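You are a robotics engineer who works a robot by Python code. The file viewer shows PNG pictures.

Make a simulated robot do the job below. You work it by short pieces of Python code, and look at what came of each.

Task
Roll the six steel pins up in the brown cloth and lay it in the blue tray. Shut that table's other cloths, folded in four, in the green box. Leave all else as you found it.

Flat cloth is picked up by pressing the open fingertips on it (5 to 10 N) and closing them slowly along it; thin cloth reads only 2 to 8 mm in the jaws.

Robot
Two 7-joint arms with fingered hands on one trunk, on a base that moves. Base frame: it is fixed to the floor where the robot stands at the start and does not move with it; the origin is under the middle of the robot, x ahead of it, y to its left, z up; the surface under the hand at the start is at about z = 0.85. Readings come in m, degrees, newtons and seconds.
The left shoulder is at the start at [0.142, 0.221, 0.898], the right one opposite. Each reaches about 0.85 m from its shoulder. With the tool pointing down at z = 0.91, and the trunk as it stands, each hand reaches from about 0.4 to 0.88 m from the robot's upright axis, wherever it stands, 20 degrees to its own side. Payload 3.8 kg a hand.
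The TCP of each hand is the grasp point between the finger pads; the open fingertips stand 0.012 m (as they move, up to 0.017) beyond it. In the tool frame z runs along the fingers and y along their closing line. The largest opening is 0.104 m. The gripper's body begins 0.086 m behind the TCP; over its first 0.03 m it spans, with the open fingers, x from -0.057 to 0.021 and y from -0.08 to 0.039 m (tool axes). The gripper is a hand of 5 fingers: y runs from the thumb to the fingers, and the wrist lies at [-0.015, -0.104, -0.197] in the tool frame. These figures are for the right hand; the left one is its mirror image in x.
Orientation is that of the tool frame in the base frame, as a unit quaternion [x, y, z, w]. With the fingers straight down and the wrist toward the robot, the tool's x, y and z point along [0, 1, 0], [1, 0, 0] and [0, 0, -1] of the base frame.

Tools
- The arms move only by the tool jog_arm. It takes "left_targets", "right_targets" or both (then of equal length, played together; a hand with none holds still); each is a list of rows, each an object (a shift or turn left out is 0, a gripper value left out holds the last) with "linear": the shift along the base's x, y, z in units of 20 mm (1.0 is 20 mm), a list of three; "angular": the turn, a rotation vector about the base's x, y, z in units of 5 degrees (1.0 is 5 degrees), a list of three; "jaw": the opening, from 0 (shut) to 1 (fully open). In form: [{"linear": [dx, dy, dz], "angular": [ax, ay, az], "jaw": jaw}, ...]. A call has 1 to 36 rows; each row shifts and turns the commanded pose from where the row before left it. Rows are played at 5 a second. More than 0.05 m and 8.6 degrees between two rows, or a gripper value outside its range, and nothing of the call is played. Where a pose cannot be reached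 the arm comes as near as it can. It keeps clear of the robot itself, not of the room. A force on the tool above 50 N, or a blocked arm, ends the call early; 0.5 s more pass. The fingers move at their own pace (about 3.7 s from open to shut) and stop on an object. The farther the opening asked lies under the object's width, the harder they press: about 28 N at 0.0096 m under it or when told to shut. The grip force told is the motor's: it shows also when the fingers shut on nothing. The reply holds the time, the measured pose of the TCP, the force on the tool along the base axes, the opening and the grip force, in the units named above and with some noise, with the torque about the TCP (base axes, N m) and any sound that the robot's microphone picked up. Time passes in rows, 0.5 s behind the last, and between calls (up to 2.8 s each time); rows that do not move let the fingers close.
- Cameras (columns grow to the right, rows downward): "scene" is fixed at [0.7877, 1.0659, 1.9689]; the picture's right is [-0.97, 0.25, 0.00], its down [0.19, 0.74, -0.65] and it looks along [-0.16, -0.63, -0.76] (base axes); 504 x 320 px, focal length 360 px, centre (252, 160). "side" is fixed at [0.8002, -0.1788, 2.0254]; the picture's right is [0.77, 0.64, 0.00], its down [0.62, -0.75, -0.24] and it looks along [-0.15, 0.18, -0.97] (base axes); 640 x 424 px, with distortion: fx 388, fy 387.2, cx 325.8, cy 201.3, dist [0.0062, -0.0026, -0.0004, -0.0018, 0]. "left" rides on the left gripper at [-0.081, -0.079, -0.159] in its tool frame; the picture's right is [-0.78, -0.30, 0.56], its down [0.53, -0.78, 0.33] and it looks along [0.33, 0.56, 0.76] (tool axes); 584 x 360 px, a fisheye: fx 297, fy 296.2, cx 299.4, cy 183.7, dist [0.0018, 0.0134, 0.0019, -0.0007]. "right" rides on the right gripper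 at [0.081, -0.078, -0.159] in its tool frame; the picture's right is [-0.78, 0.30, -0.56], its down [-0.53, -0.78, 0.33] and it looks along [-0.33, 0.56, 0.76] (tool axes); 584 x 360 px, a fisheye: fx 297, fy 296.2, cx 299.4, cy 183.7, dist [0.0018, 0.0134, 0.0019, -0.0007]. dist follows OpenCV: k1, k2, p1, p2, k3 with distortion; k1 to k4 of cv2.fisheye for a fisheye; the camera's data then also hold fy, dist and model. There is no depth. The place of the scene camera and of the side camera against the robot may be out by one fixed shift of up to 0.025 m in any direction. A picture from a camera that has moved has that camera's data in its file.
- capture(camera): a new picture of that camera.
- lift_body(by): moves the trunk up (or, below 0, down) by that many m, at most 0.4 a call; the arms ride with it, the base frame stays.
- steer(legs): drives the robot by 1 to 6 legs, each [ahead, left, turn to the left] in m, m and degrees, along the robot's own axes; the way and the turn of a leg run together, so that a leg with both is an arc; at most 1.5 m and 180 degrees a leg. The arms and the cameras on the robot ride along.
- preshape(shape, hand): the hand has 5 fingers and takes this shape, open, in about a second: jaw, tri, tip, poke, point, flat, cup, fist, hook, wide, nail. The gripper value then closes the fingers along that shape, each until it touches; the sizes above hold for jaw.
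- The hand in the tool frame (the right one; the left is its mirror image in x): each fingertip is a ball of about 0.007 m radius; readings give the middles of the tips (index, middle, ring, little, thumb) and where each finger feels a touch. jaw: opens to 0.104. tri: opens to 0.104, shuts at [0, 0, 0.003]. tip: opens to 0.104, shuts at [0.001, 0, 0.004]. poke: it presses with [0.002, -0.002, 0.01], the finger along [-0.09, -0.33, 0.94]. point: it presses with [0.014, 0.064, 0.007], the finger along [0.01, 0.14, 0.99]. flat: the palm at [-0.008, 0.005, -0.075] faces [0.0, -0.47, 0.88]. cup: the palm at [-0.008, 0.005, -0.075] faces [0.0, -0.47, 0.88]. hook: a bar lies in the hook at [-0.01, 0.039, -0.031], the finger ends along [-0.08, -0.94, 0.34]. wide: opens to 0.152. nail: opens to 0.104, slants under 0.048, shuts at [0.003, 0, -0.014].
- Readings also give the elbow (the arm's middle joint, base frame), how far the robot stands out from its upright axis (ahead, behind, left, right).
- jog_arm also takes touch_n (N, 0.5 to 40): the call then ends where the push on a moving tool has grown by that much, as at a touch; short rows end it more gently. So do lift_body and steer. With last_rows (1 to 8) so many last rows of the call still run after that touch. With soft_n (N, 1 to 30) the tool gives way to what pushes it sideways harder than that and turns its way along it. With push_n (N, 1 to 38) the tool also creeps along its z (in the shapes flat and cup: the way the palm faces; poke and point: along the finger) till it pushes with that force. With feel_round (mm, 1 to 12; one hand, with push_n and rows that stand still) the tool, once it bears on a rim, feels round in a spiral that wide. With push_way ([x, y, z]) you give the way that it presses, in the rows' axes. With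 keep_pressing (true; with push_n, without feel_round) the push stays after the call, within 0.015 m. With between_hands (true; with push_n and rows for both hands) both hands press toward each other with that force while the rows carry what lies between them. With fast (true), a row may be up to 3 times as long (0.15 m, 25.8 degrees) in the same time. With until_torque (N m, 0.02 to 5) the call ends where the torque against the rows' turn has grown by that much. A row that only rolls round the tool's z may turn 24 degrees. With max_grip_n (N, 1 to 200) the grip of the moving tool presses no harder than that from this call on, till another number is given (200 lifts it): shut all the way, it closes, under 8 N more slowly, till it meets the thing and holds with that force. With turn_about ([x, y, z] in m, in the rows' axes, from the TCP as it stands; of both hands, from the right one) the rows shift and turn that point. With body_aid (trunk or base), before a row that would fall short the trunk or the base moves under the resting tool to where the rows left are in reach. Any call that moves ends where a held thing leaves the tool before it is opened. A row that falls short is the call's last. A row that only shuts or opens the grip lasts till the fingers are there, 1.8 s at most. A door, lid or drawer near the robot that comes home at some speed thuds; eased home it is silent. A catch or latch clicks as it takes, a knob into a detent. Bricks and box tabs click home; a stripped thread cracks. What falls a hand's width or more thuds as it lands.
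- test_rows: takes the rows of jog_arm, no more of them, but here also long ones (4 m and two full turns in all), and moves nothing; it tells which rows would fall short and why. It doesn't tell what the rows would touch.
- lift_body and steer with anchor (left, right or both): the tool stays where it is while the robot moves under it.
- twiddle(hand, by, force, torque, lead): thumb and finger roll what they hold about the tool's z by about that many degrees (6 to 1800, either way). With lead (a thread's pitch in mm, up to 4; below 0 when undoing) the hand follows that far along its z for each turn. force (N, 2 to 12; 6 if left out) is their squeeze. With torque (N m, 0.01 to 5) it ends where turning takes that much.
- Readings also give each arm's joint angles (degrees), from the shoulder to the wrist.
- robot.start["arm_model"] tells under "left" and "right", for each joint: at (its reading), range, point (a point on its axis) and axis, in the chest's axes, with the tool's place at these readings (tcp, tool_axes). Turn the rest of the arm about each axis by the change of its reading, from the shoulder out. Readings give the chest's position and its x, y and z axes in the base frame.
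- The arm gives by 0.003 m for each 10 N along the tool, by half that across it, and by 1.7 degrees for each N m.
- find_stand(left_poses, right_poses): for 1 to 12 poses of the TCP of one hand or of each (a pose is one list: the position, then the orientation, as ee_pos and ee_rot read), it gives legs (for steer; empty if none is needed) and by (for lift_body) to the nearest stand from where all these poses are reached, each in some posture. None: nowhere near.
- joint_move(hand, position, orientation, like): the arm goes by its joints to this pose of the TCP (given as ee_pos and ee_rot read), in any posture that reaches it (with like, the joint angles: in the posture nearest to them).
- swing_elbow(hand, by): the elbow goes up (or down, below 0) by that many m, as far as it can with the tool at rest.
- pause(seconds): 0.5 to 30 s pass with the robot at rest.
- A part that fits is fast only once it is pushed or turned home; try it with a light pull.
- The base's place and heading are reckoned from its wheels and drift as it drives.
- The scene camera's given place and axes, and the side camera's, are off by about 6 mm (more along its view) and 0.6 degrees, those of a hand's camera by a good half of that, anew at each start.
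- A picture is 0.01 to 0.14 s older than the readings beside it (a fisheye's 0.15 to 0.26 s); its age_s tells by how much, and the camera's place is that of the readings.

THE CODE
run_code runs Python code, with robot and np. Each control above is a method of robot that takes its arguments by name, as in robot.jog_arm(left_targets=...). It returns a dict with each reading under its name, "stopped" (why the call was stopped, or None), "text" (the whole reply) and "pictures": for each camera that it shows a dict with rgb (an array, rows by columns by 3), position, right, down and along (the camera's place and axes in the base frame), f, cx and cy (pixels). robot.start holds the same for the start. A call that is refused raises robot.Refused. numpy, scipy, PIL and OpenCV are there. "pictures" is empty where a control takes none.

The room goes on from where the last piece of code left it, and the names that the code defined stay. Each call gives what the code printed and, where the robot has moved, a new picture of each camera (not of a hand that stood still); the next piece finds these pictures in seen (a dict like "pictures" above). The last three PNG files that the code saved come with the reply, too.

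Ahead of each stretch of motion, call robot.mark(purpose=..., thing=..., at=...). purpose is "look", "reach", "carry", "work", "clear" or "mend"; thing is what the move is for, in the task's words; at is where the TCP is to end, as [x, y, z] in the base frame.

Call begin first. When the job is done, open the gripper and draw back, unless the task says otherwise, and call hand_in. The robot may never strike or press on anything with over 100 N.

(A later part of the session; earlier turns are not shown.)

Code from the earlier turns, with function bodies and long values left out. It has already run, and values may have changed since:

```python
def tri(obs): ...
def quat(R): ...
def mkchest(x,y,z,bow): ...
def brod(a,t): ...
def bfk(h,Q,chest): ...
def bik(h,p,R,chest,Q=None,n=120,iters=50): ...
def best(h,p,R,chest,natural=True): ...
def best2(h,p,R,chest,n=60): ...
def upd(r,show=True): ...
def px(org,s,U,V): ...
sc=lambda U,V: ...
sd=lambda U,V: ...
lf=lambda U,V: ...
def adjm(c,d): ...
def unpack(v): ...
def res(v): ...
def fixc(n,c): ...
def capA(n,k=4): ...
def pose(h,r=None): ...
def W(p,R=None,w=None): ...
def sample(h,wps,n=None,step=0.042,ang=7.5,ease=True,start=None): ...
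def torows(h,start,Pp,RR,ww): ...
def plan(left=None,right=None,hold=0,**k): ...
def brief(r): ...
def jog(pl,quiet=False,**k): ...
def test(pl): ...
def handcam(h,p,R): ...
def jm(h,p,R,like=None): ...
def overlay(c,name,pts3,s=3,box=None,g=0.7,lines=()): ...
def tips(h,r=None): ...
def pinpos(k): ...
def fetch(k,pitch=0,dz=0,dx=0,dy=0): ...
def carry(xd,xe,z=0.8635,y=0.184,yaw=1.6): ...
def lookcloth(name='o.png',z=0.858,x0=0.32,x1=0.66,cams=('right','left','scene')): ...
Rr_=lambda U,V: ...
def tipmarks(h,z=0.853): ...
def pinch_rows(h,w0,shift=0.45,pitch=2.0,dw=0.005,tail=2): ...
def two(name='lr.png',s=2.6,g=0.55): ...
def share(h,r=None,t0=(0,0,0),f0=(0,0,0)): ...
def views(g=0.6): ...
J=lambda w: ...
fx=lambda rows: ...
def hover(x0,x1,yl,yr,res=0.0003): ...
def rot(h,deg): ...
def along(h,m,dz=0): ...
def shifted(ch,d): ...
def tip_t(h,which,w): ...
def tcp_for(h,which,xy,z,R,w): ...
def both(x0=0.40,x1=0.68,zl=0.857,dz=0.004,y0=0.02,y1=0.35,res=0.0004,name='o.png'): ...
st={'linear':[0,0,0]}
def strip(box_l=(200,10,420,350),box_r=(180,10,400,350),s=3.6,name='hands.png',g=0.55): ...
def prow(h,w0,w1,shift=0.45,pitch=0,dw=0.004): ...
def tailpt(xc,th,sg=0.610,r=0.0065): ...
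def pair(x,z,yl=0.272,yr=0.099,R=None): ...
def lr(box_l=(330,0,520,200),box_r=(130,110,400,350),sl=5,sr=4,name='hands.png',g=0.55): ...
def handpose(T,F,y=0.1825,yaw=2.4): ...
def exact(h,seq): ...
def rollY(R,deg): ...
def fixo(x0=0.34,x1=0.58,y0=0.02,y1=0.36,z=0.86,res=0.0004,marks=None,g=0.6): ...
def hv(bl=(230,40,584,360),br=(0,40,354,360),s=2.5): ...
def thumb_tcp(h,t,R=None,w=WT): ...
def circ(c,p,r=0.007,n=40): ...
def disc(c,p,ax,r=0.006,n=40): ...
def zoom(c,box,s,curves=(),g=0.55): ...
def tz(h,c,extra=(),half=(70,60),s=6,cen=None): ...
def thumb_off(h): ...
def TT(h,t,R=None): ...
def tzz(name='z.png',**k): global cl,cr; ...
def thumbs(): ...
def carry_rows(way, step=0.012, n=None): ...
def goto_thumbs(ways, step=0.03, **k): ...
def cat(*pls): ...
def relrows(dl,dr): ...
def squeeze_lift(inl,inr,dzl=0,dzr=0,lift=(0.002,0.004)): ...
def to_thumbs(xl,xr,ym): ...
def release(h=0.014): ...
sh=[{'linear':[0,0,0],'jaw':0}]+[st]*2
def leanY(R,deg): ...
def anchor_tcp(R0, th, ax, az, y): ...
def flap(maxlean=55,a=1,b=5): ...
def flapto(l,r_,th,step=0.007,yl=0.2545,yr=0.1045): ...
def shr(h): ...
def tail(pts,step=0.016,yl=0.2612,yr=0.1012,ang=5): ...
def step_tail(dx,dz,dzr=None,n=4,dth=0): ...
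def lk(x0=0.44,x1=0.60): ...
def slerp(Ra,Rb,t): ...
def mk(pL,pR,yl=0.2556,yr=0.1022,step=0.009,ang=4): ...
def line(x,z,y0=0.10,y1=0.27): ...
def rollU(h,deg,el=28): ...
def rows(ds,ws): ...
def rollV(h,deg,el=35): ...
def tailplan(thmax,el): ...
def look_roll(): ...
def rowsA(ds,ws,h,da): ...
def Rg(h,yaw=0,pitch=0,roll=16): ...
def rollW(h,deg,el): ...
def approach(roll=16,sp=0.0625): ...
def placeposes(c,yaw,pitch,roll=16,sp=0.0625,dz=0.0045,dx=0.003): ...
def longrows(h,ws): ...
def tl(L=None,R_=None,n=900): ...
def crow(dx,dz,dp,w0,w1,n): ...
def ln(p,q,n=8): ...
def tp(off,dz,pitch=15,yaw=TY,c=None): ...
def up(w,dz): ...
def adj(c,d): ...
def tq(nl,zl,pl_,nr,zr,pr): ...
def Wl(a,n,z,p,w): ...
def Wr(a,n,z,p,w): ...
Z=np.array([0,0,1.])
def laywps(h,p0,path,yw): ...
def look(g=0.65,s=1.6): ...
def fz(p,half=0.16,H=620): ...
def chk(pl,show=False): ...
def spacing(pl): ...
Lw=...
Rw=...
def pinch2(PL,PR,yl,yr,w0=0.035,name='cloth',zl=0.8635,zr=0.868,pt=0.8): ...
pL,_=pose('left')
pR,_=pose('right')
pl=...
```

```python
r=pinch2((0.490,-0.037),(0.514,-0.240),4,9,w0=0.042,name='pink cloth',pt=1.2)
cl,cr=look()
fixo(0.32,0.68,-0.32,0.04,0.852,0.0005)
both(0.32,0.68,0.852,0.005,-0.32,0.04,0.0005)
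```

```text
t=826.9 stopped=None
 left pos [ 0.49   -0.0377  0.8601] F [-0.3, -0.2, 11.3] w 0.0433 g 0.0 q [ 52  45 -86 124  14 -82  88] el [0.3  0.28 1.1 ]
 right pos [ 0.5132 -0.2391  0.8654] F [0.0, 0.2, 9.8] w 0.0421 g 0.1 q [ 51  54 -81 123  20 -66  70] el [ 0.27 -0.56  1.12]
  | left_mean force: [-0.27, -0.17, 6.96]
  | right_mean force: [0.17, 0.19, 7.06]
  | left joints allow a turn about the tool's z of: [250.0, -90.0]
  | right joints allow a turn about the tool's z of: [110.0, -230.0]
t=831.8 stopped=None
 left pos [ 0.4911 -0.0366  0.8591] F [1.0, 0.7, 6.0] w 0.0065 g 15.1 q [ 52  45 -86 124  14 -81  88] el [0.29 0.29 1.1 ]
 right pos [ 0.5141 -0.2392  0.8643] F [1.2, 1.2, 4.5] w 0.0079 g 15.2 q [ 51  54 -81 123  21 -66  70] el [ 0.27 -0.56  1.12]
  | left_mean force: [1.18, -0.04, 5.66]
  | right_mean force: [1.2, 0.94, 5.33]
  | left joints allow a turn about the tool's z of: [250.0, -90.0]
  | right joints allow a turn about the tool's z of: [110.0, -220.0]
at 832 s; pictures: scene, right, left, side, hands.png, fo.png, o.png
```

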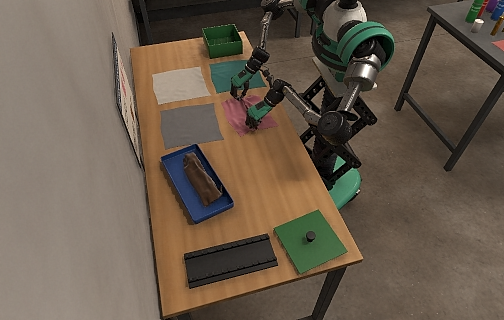

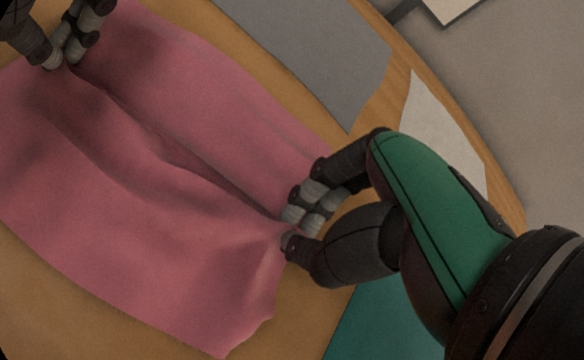

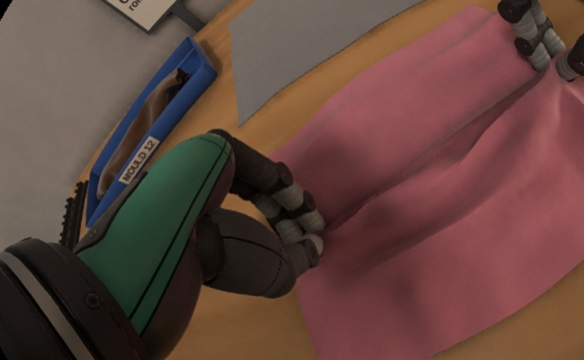

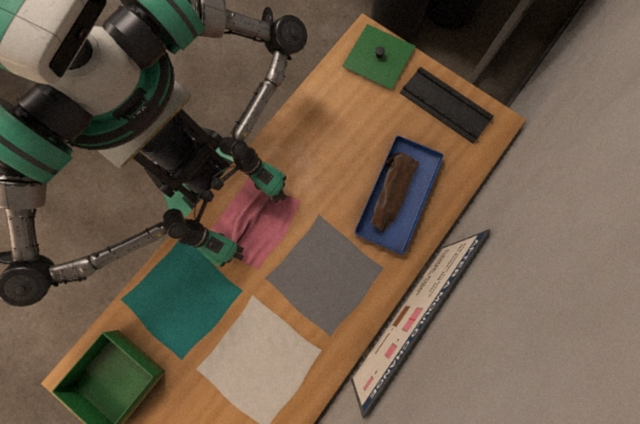

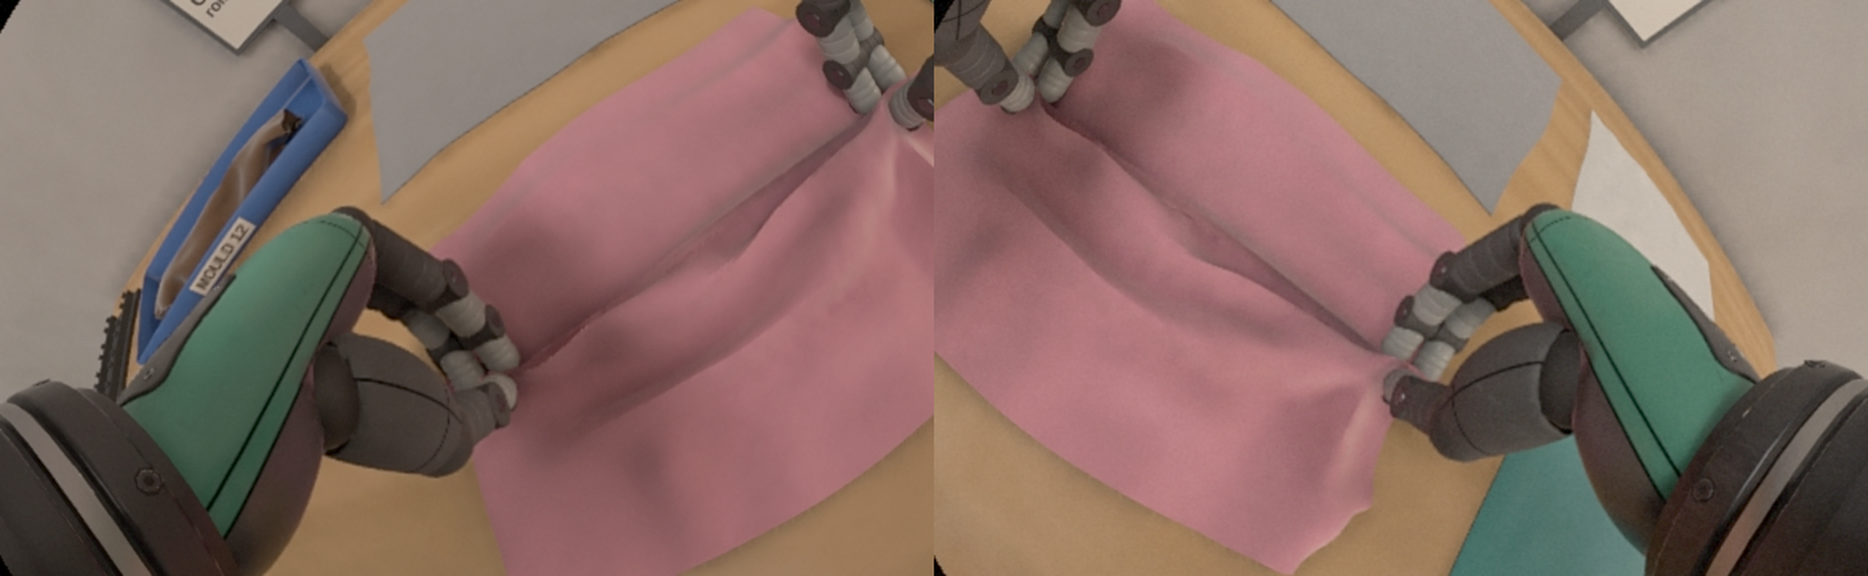

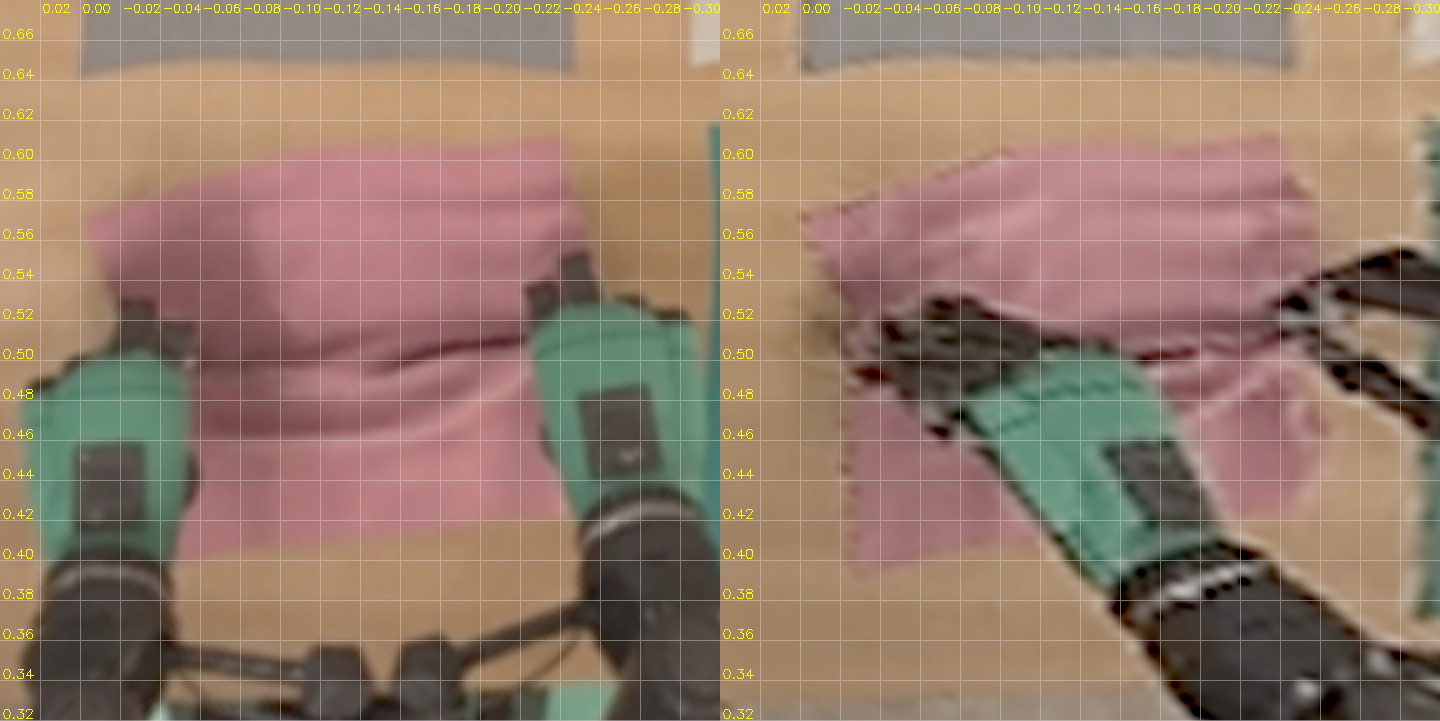

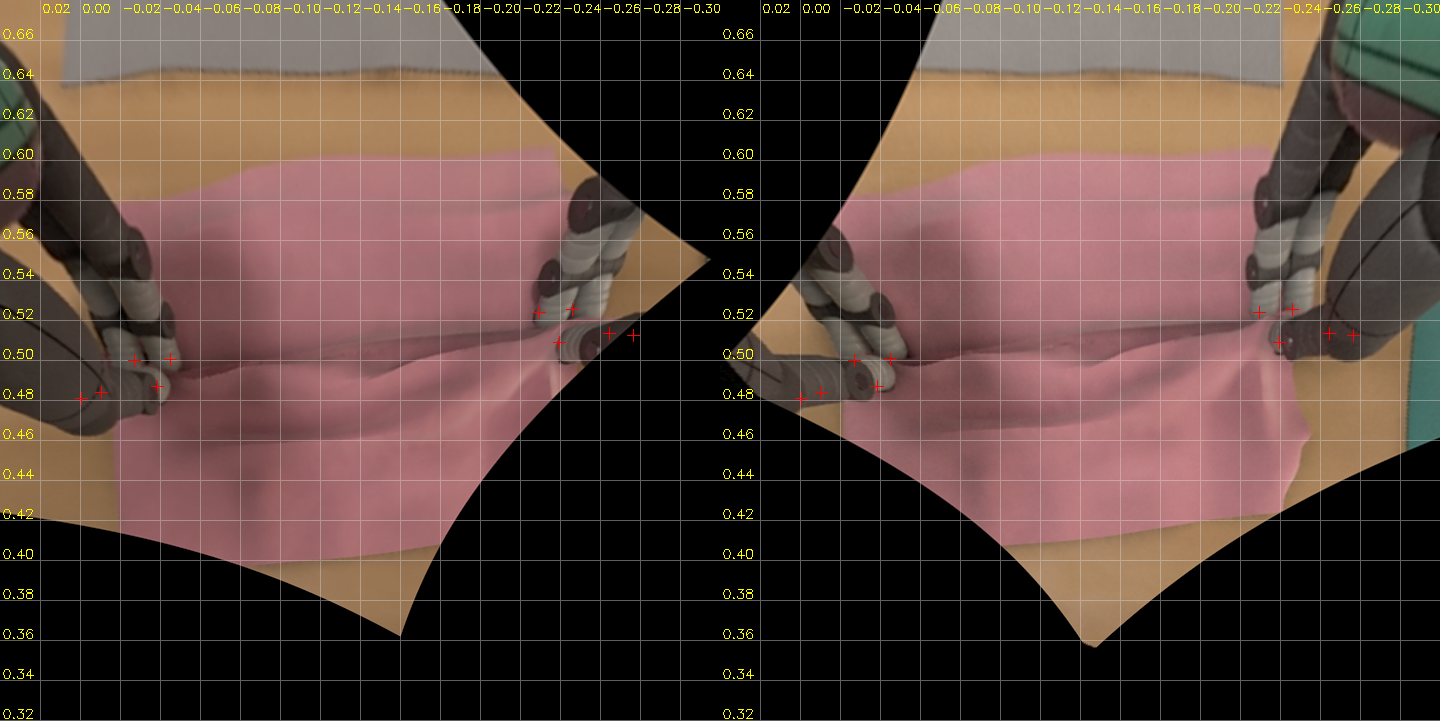

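```python
def arc1(yl,yr,yw,A=0.105,H=0.135,spread=0.0,name='cloth'):
    pL,_=pose('left'); pR,_=pose('right')
    u=np.array([np.cos(np.radians(yw)),np.sin(np.radians(yw)),0]); v=np.array([-u[1],u[0],0])
    arc=[(0.0,0.012,0),(0.076,0.33,0.5),(0.33,0.65,1),(0.67,0.89,1),(1,1,1)]
    Lw=[W(pL+u*a*A+Z*(b*H if i else b)+v*s*spread/2,Rg('left',yl,0.5,0)) for i,(a,b,s) in enumerate(arc)]
    Rw=[W(pR+u*a*A+Z*(b*H if i else b)-v*s*spread/2,Rg('right',yr,0.5,0)) for i,(a,b,s) in enumerate(arc)]
    pl=plan(left=Lw,right=Rw,step=0.02)
    if chk(pl):
        robot.mark(purpose='work',thing=name,at=list(pL+u*A+Z*H))
        return jog(pl)
r=arc1(4,9,6.5,A=0.108,H=0.132,spread=0.002,name='pink cloth')
cl,cr=look()
fz([0.6,-0.13,0.92],0.18)
```

```text
t=834.5 stopped=None
 left pos [ 0.5974 -0.0231  0.9879] F [0.2, -0.5, -0.2] w 0.0054 g 14.9 q [ 67  42 -72 113  37 -85  70] el [0.34 0.27 1.15]
 right pos [ 0.6205 -0.2283  0.9935] F [0.4, 0.6, 0.1] w 0.0073 g 15.4 q [ 68  45 -70 109  44 -74  54] el [ 0.33 -0.53  1.16]
  | left joints allow a turn about the tool's z of: [220.0, -110.0]
  | right joints allow a turn about the tool's z of: [140.0, -190.0]
at 835 s; pictures: scene, right, left, side, hands.png, fz.png
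```

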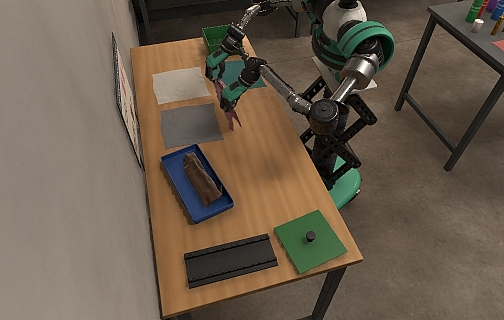

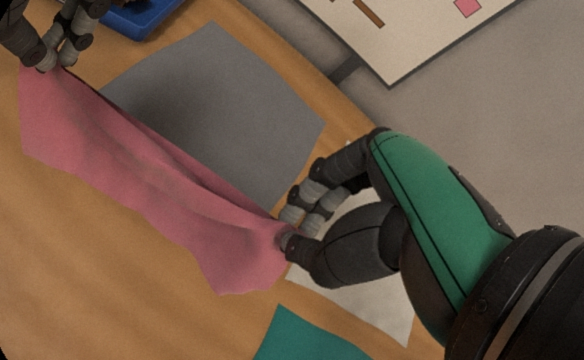

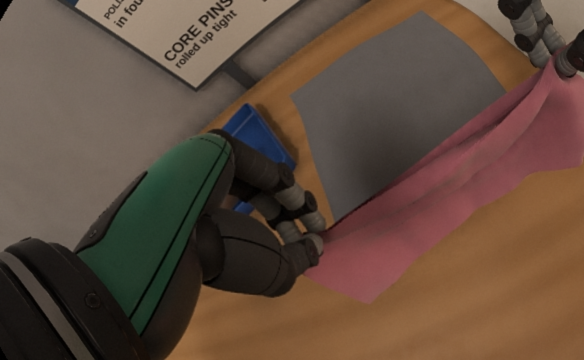

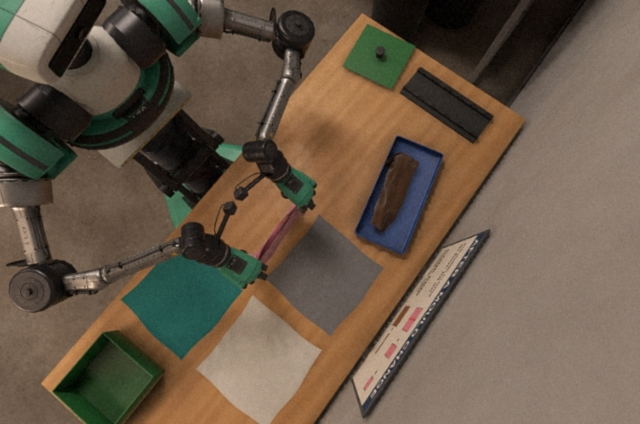

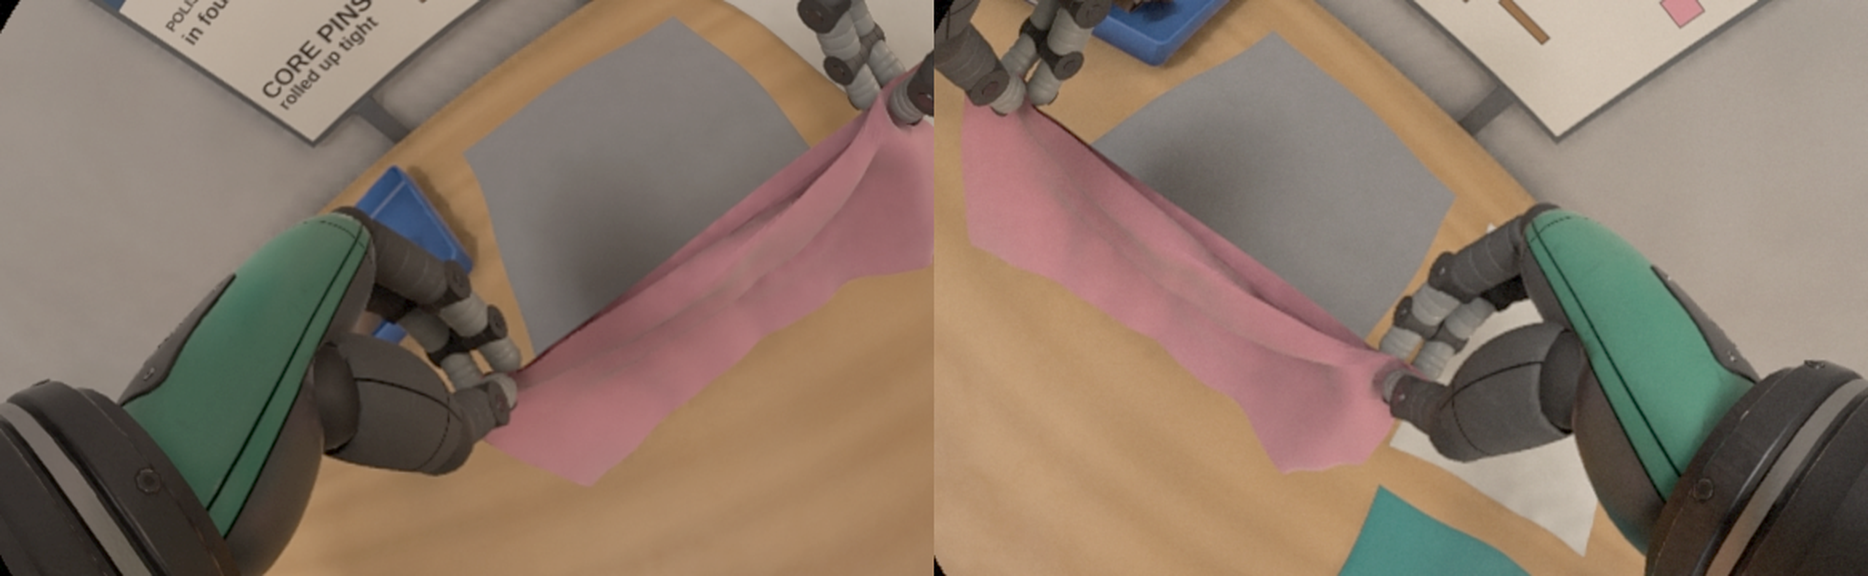

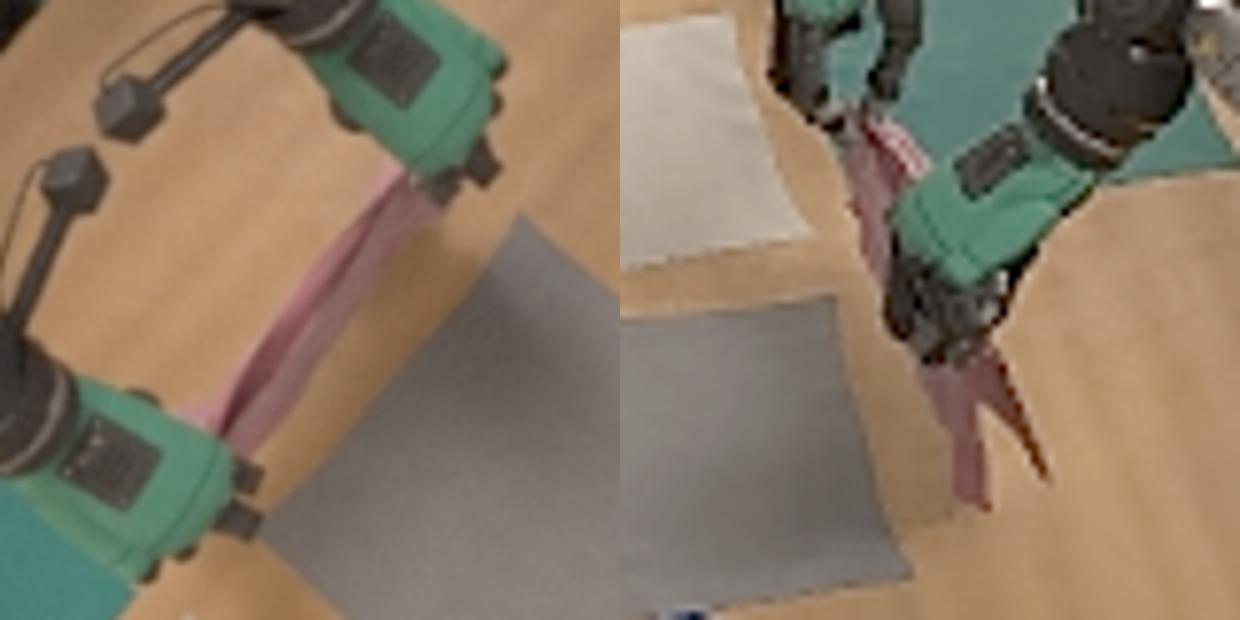

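```python
print(tri([(cl,(369,303)),(cr,(23,152))]))
print(tri([(cl,(583,166)),(cr,(219,294))]))
print(tri([(cl,(473,211)),(cr,(140,212))]))
```

```text
(array([ 0.5571, -0.0164,  0.8903]), [array([-1. , -2.8]), array([-2.1,  2.2])])
(array([ 0.5711, -0.2247,  0.9233]), [array([-2.3, -4.5]), array([-2.8,  3.7])])
(array([ 0.5959, -0.1335,  0.8785]), [array([-1.4, -3. ]), array([-2.1,  2.5])])
at 835 s; pictures: none, as the robot has not moved
```

```python
def laywps2(h,p0,path,yh,yw):
    u=np.array([np.cos(np.radians(yw)),np.sin(np.radians(yw)),0])
    out=[]
    for a,z,pt in path:
        p=p0+u*a; p[2]=z+(0.0045 if h=='right' else 0)
        out.append(W(p,Rg(h,yh,pt,0)))
    return out
pL0,_=pose('left'); pR0,_=pose('right')
path=[(0.002,0.984,18),(0.0,0.970,36)]
pl=plan(left=laywps2('left',pL0,path,4.5,6.5),right=laywps2('right',pR0,path,8.5,6.5),step=0.016)
robot.mark(purpose='work',thing='pink cloth',at=[0.47,-0.038,0.876])
if chk(pl): r=jog(pl)
cl,cr=look()
fz([0.6,-0.13,0.92],0.18)
```

```text
t=837.5 stopped=None
 left pos [ 0.5973 -0.0229  0.9697] F [0.0, -0.5, 0.5] w 0.0054 g 15.1 q [ 56  46 -86 123 -17 -81  92] el [0.3  0.29 1.11]
 right pos [ 0.6207 -0.2281  0.9742] F [1.1, 1.0, 0.0] w 0.0075 g 14.8 q [ 49  54 -75 122 -15 -57  85] el [ 0.27 -0.56  1.12]
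  | left joints allow a turn about the tool's z of: [100.0, -100.0]
  | right joints allow a turn about the tool's z of: [120.0, -80.0]
at 838 s; pictures: scene, right, left, side, hands.png, fz.png
```

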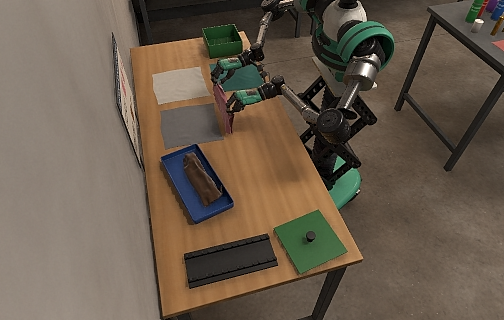

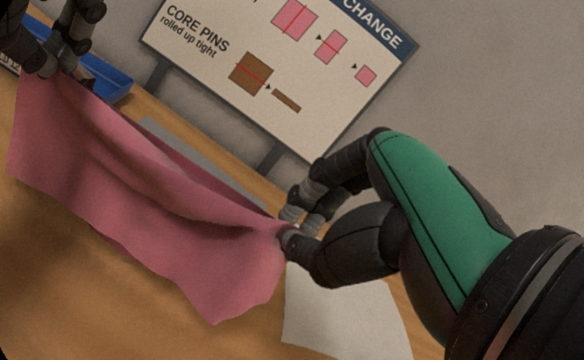

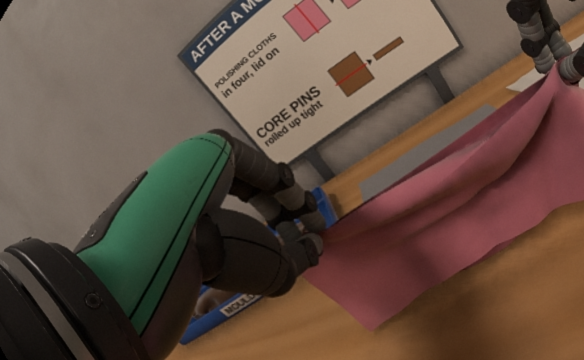

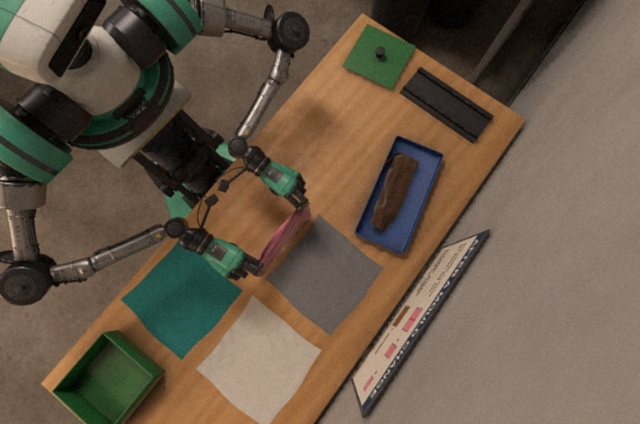

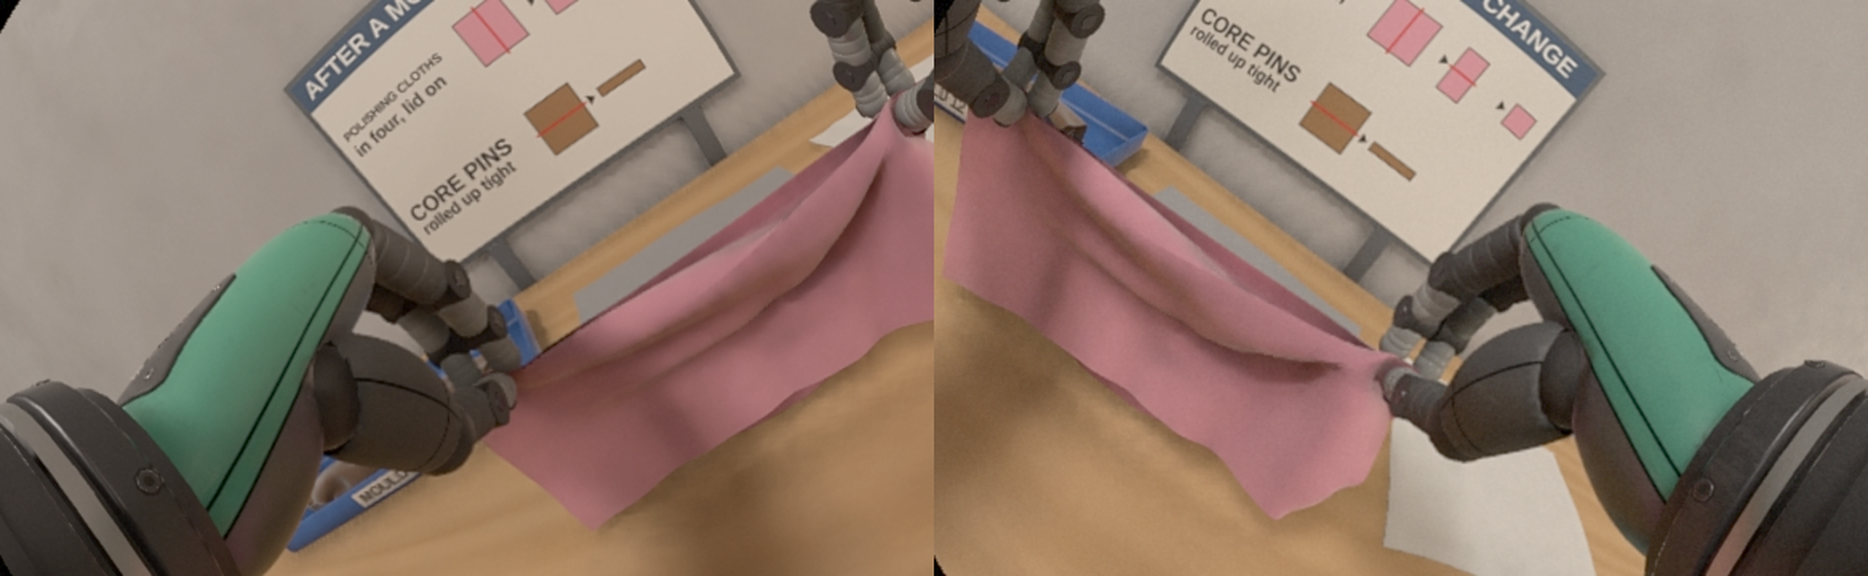

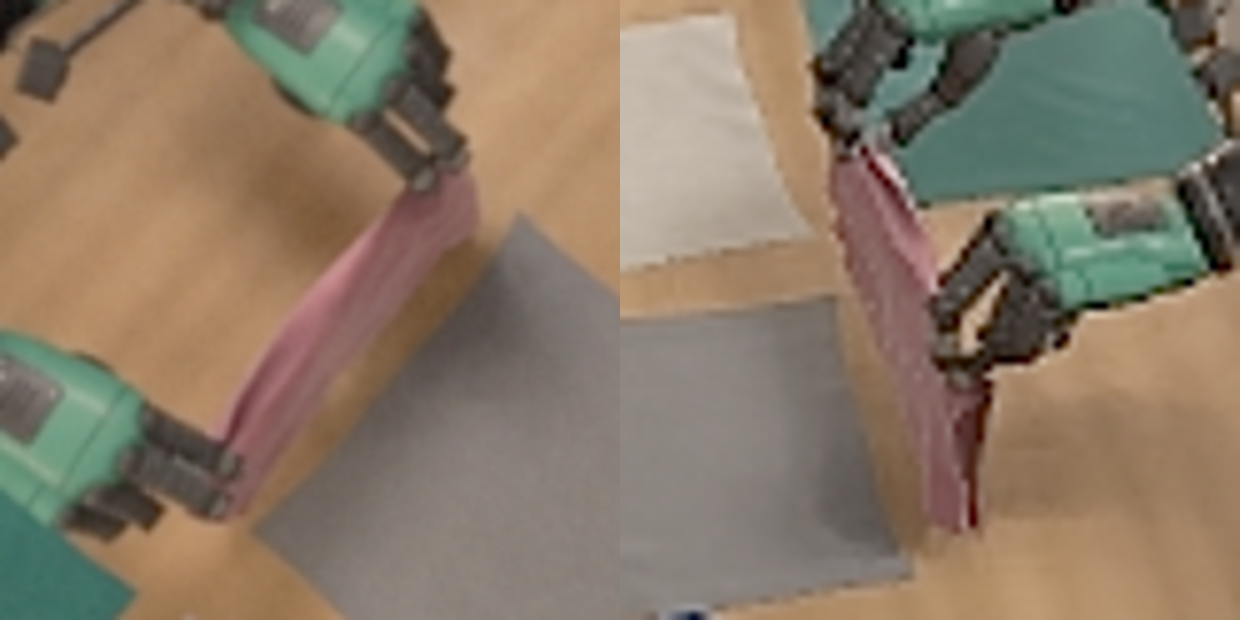

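```python
print(tri([(cl,(373,331)),(cr,(6,172))]))
path=[(-0.018,0.958,37),(-0.05,0.947,37),(-0.088,0.922,37),(-0.118,0.895,37),(-0.133,0.876,37)]
pl=plan(left=laywps2('left',pL0,path,4.5,6.5),right=laywps2('right',pR0,path,8.5,6.5),step=0.016)
if chk(pl): r=jog(pl)
cl,cr=look()
fixo(0.36,0.66,-0.32,0.04,0.855,0.0005)
```

```text
(array([ 0.5946, -0.013 ,  0.8661]), [array([-1.6, -6.1]), array([-4.6,  4.5])])
t=840.5 stopped=None
 left pos [ 0.465  -0.0383  0.8757] F [0.1, -1.1, 0.6] w 0.0054 g 14.7 q [  41   43 -101  125  -42  -94  103] el [0.26 0.28 1.06]
 right pos [ 0.4887 -0.2439  0.8805] F [0.7, 1.5, 0.1] w 0.0075 g 15.0 q [ 29  60 -84 129 -48 -65 101] el [ 0.2  -0.58  1.1 ]
  | left joints allow a turn about the tool's z of: [320.0, -100.0]
  | right joints allow a turn about the tool's z of: [140.0, -100.0]
at 841 s; pictures: scene, right, left, side, hands.png, fo.png
```

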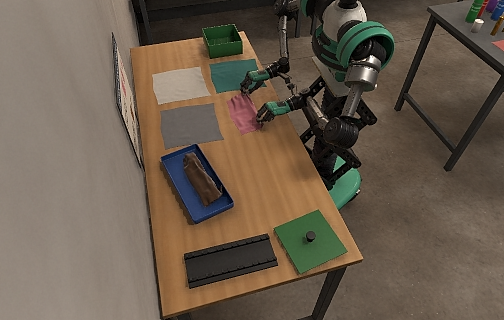

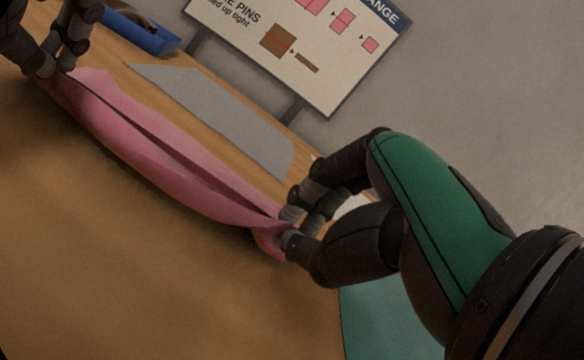

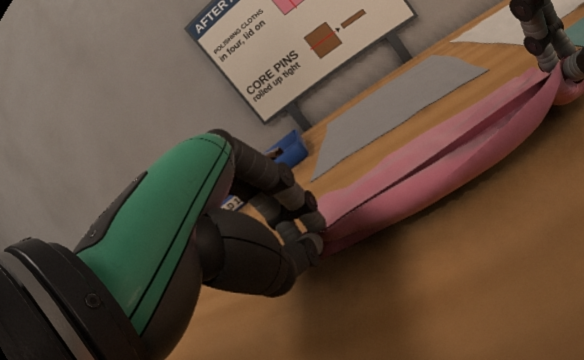

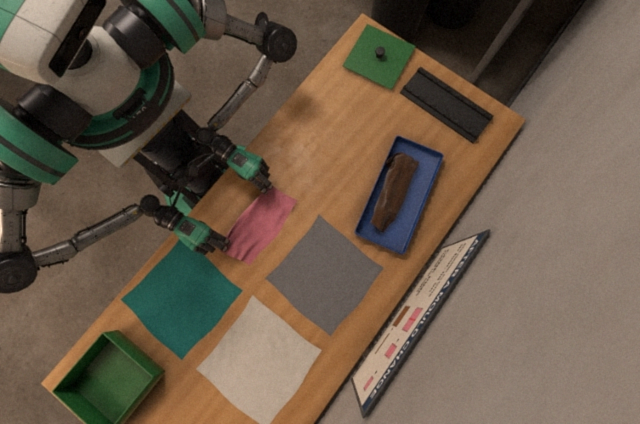

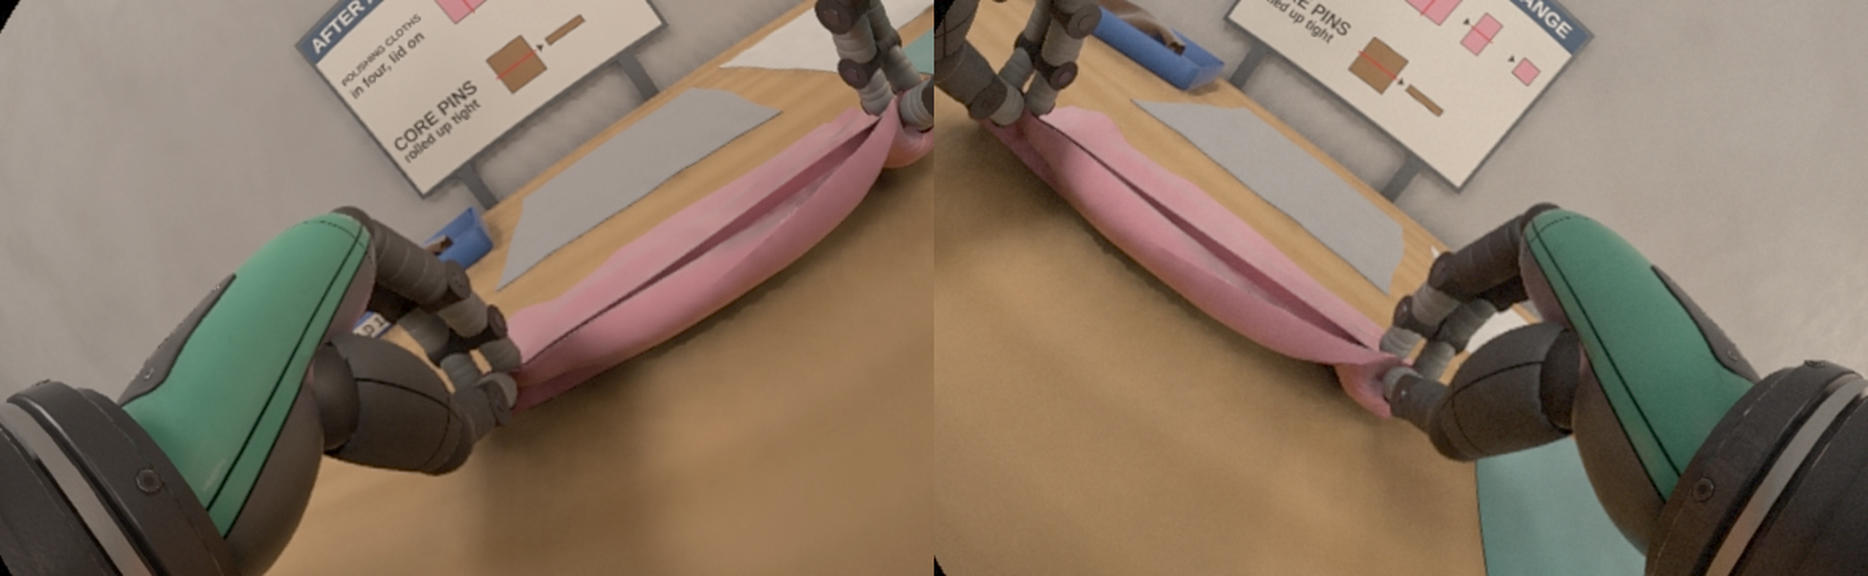

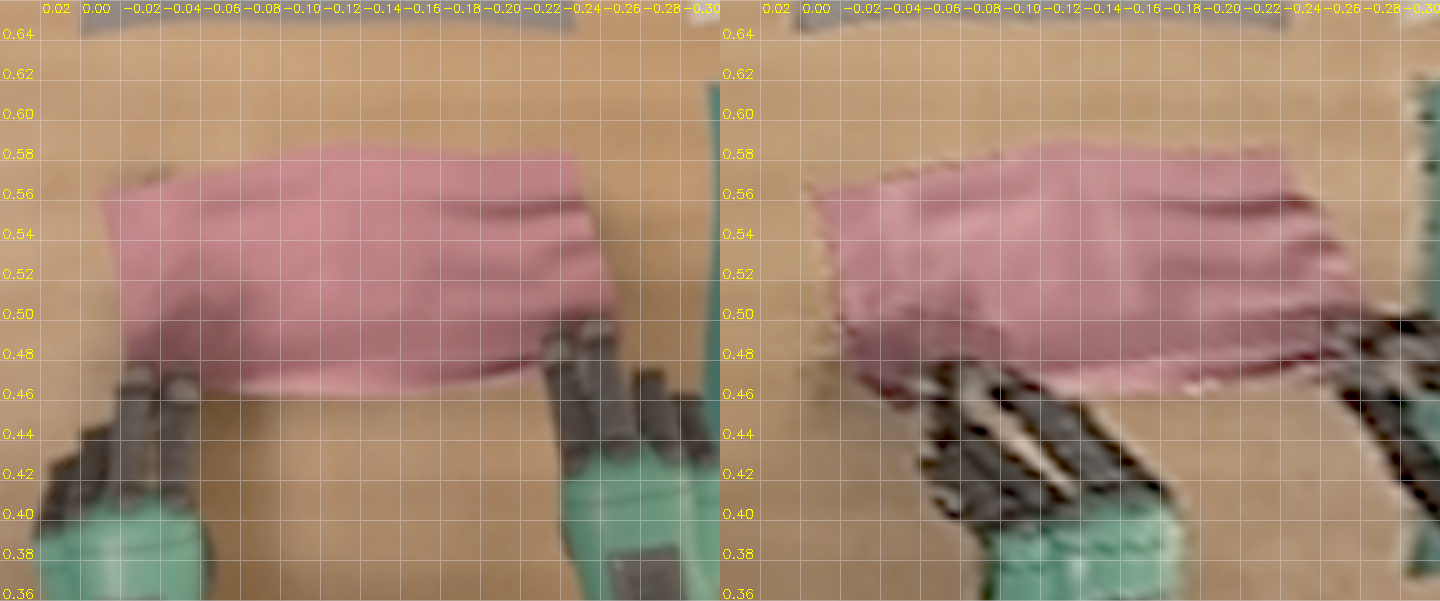

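```python
def release1(yl,yr,yw,Ltail,Rtail,name='cloth',nxt=None):
    pL,_=pose('left'); pR,_=pose('right')
    u=np.array([np.cos(np.radians(yw)),np.sin(np.radians(yw)),0])
    robot.mark(purpose='clear',thing=name,at=list(pR-u*0.02+Z*0.026))
    op=[{'jaw':0.03/0.104}]
    jog(dict(left_targets=op,right_targets=op),quiet=True)
    Lw=[W(pL-u*0.019+Z*0.001,Rg('left',yl,34,0),0.03),W(pL-u*0.019+Z*0.026,Rg('left',yl,24,0),0.035)]+Ltail
    Rw=[W(pR-u*0.019+Z*0.001,Rg('right',yr,34,0),0.03),W(pR-u*0.019+Z*0.026,Rg('right',yr,24,0),0.035)]+Rtail
    pl=plan(left=Lw,right=Rw,step=0.025)
    if chk(pl):
        if nxt: robot.mark(**nxt)
        return jog(pl)
    return None
r=release1(4.5,8.5,6.5,[W([0.50,-0.01,0.925],Rg('left',0,10,0),0.035),W([0.58,0.045,0.95],Rg('left',-20,2,0),0.035)],
           [W([0.51,-0.21,0.915],Rg('right',30,10,0),0.06),W([0.515,-0.135,0.905],Rg('right',96,0.8,0),0.08)],name='pink cloth',
           nxt=dict(purpose='reach',thing='pink cloth',at=[0.515,-0.135,0.868]))
cl,cr=look()
fixo(0.36,0.66,-0.32,0.04,0.855,0.0005)
both(0.38,0.64,0.853,0.005,-0.30,0.02,0.0005)
```

```text
t=845.6 stopped=None
 left pos [0.5808 0.0451 0.9512] F [0.5, 0.0, 0.3] w 0.0342 g 0.1 q [ 65  63 -76 118  48 -54  43] el [0.27 0.35 1.18]
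 right pos [ 0.5147 -0.1344  0.9059] F [0.4, 0.6, 0.4] w 0.0796 g 0.0 q [ 73  39 -89  98 100 -52 -48] el [ 0.36 -0.51  1.16]
  | left joints allow a turn about the tool's z of: [200.0, -130.0]
  | right joints allow a turn about the tool's z of: [190.0, -140.0]
at 846 s; pictures: scene, right, left, side, hands.png, fo.png, o.png
```

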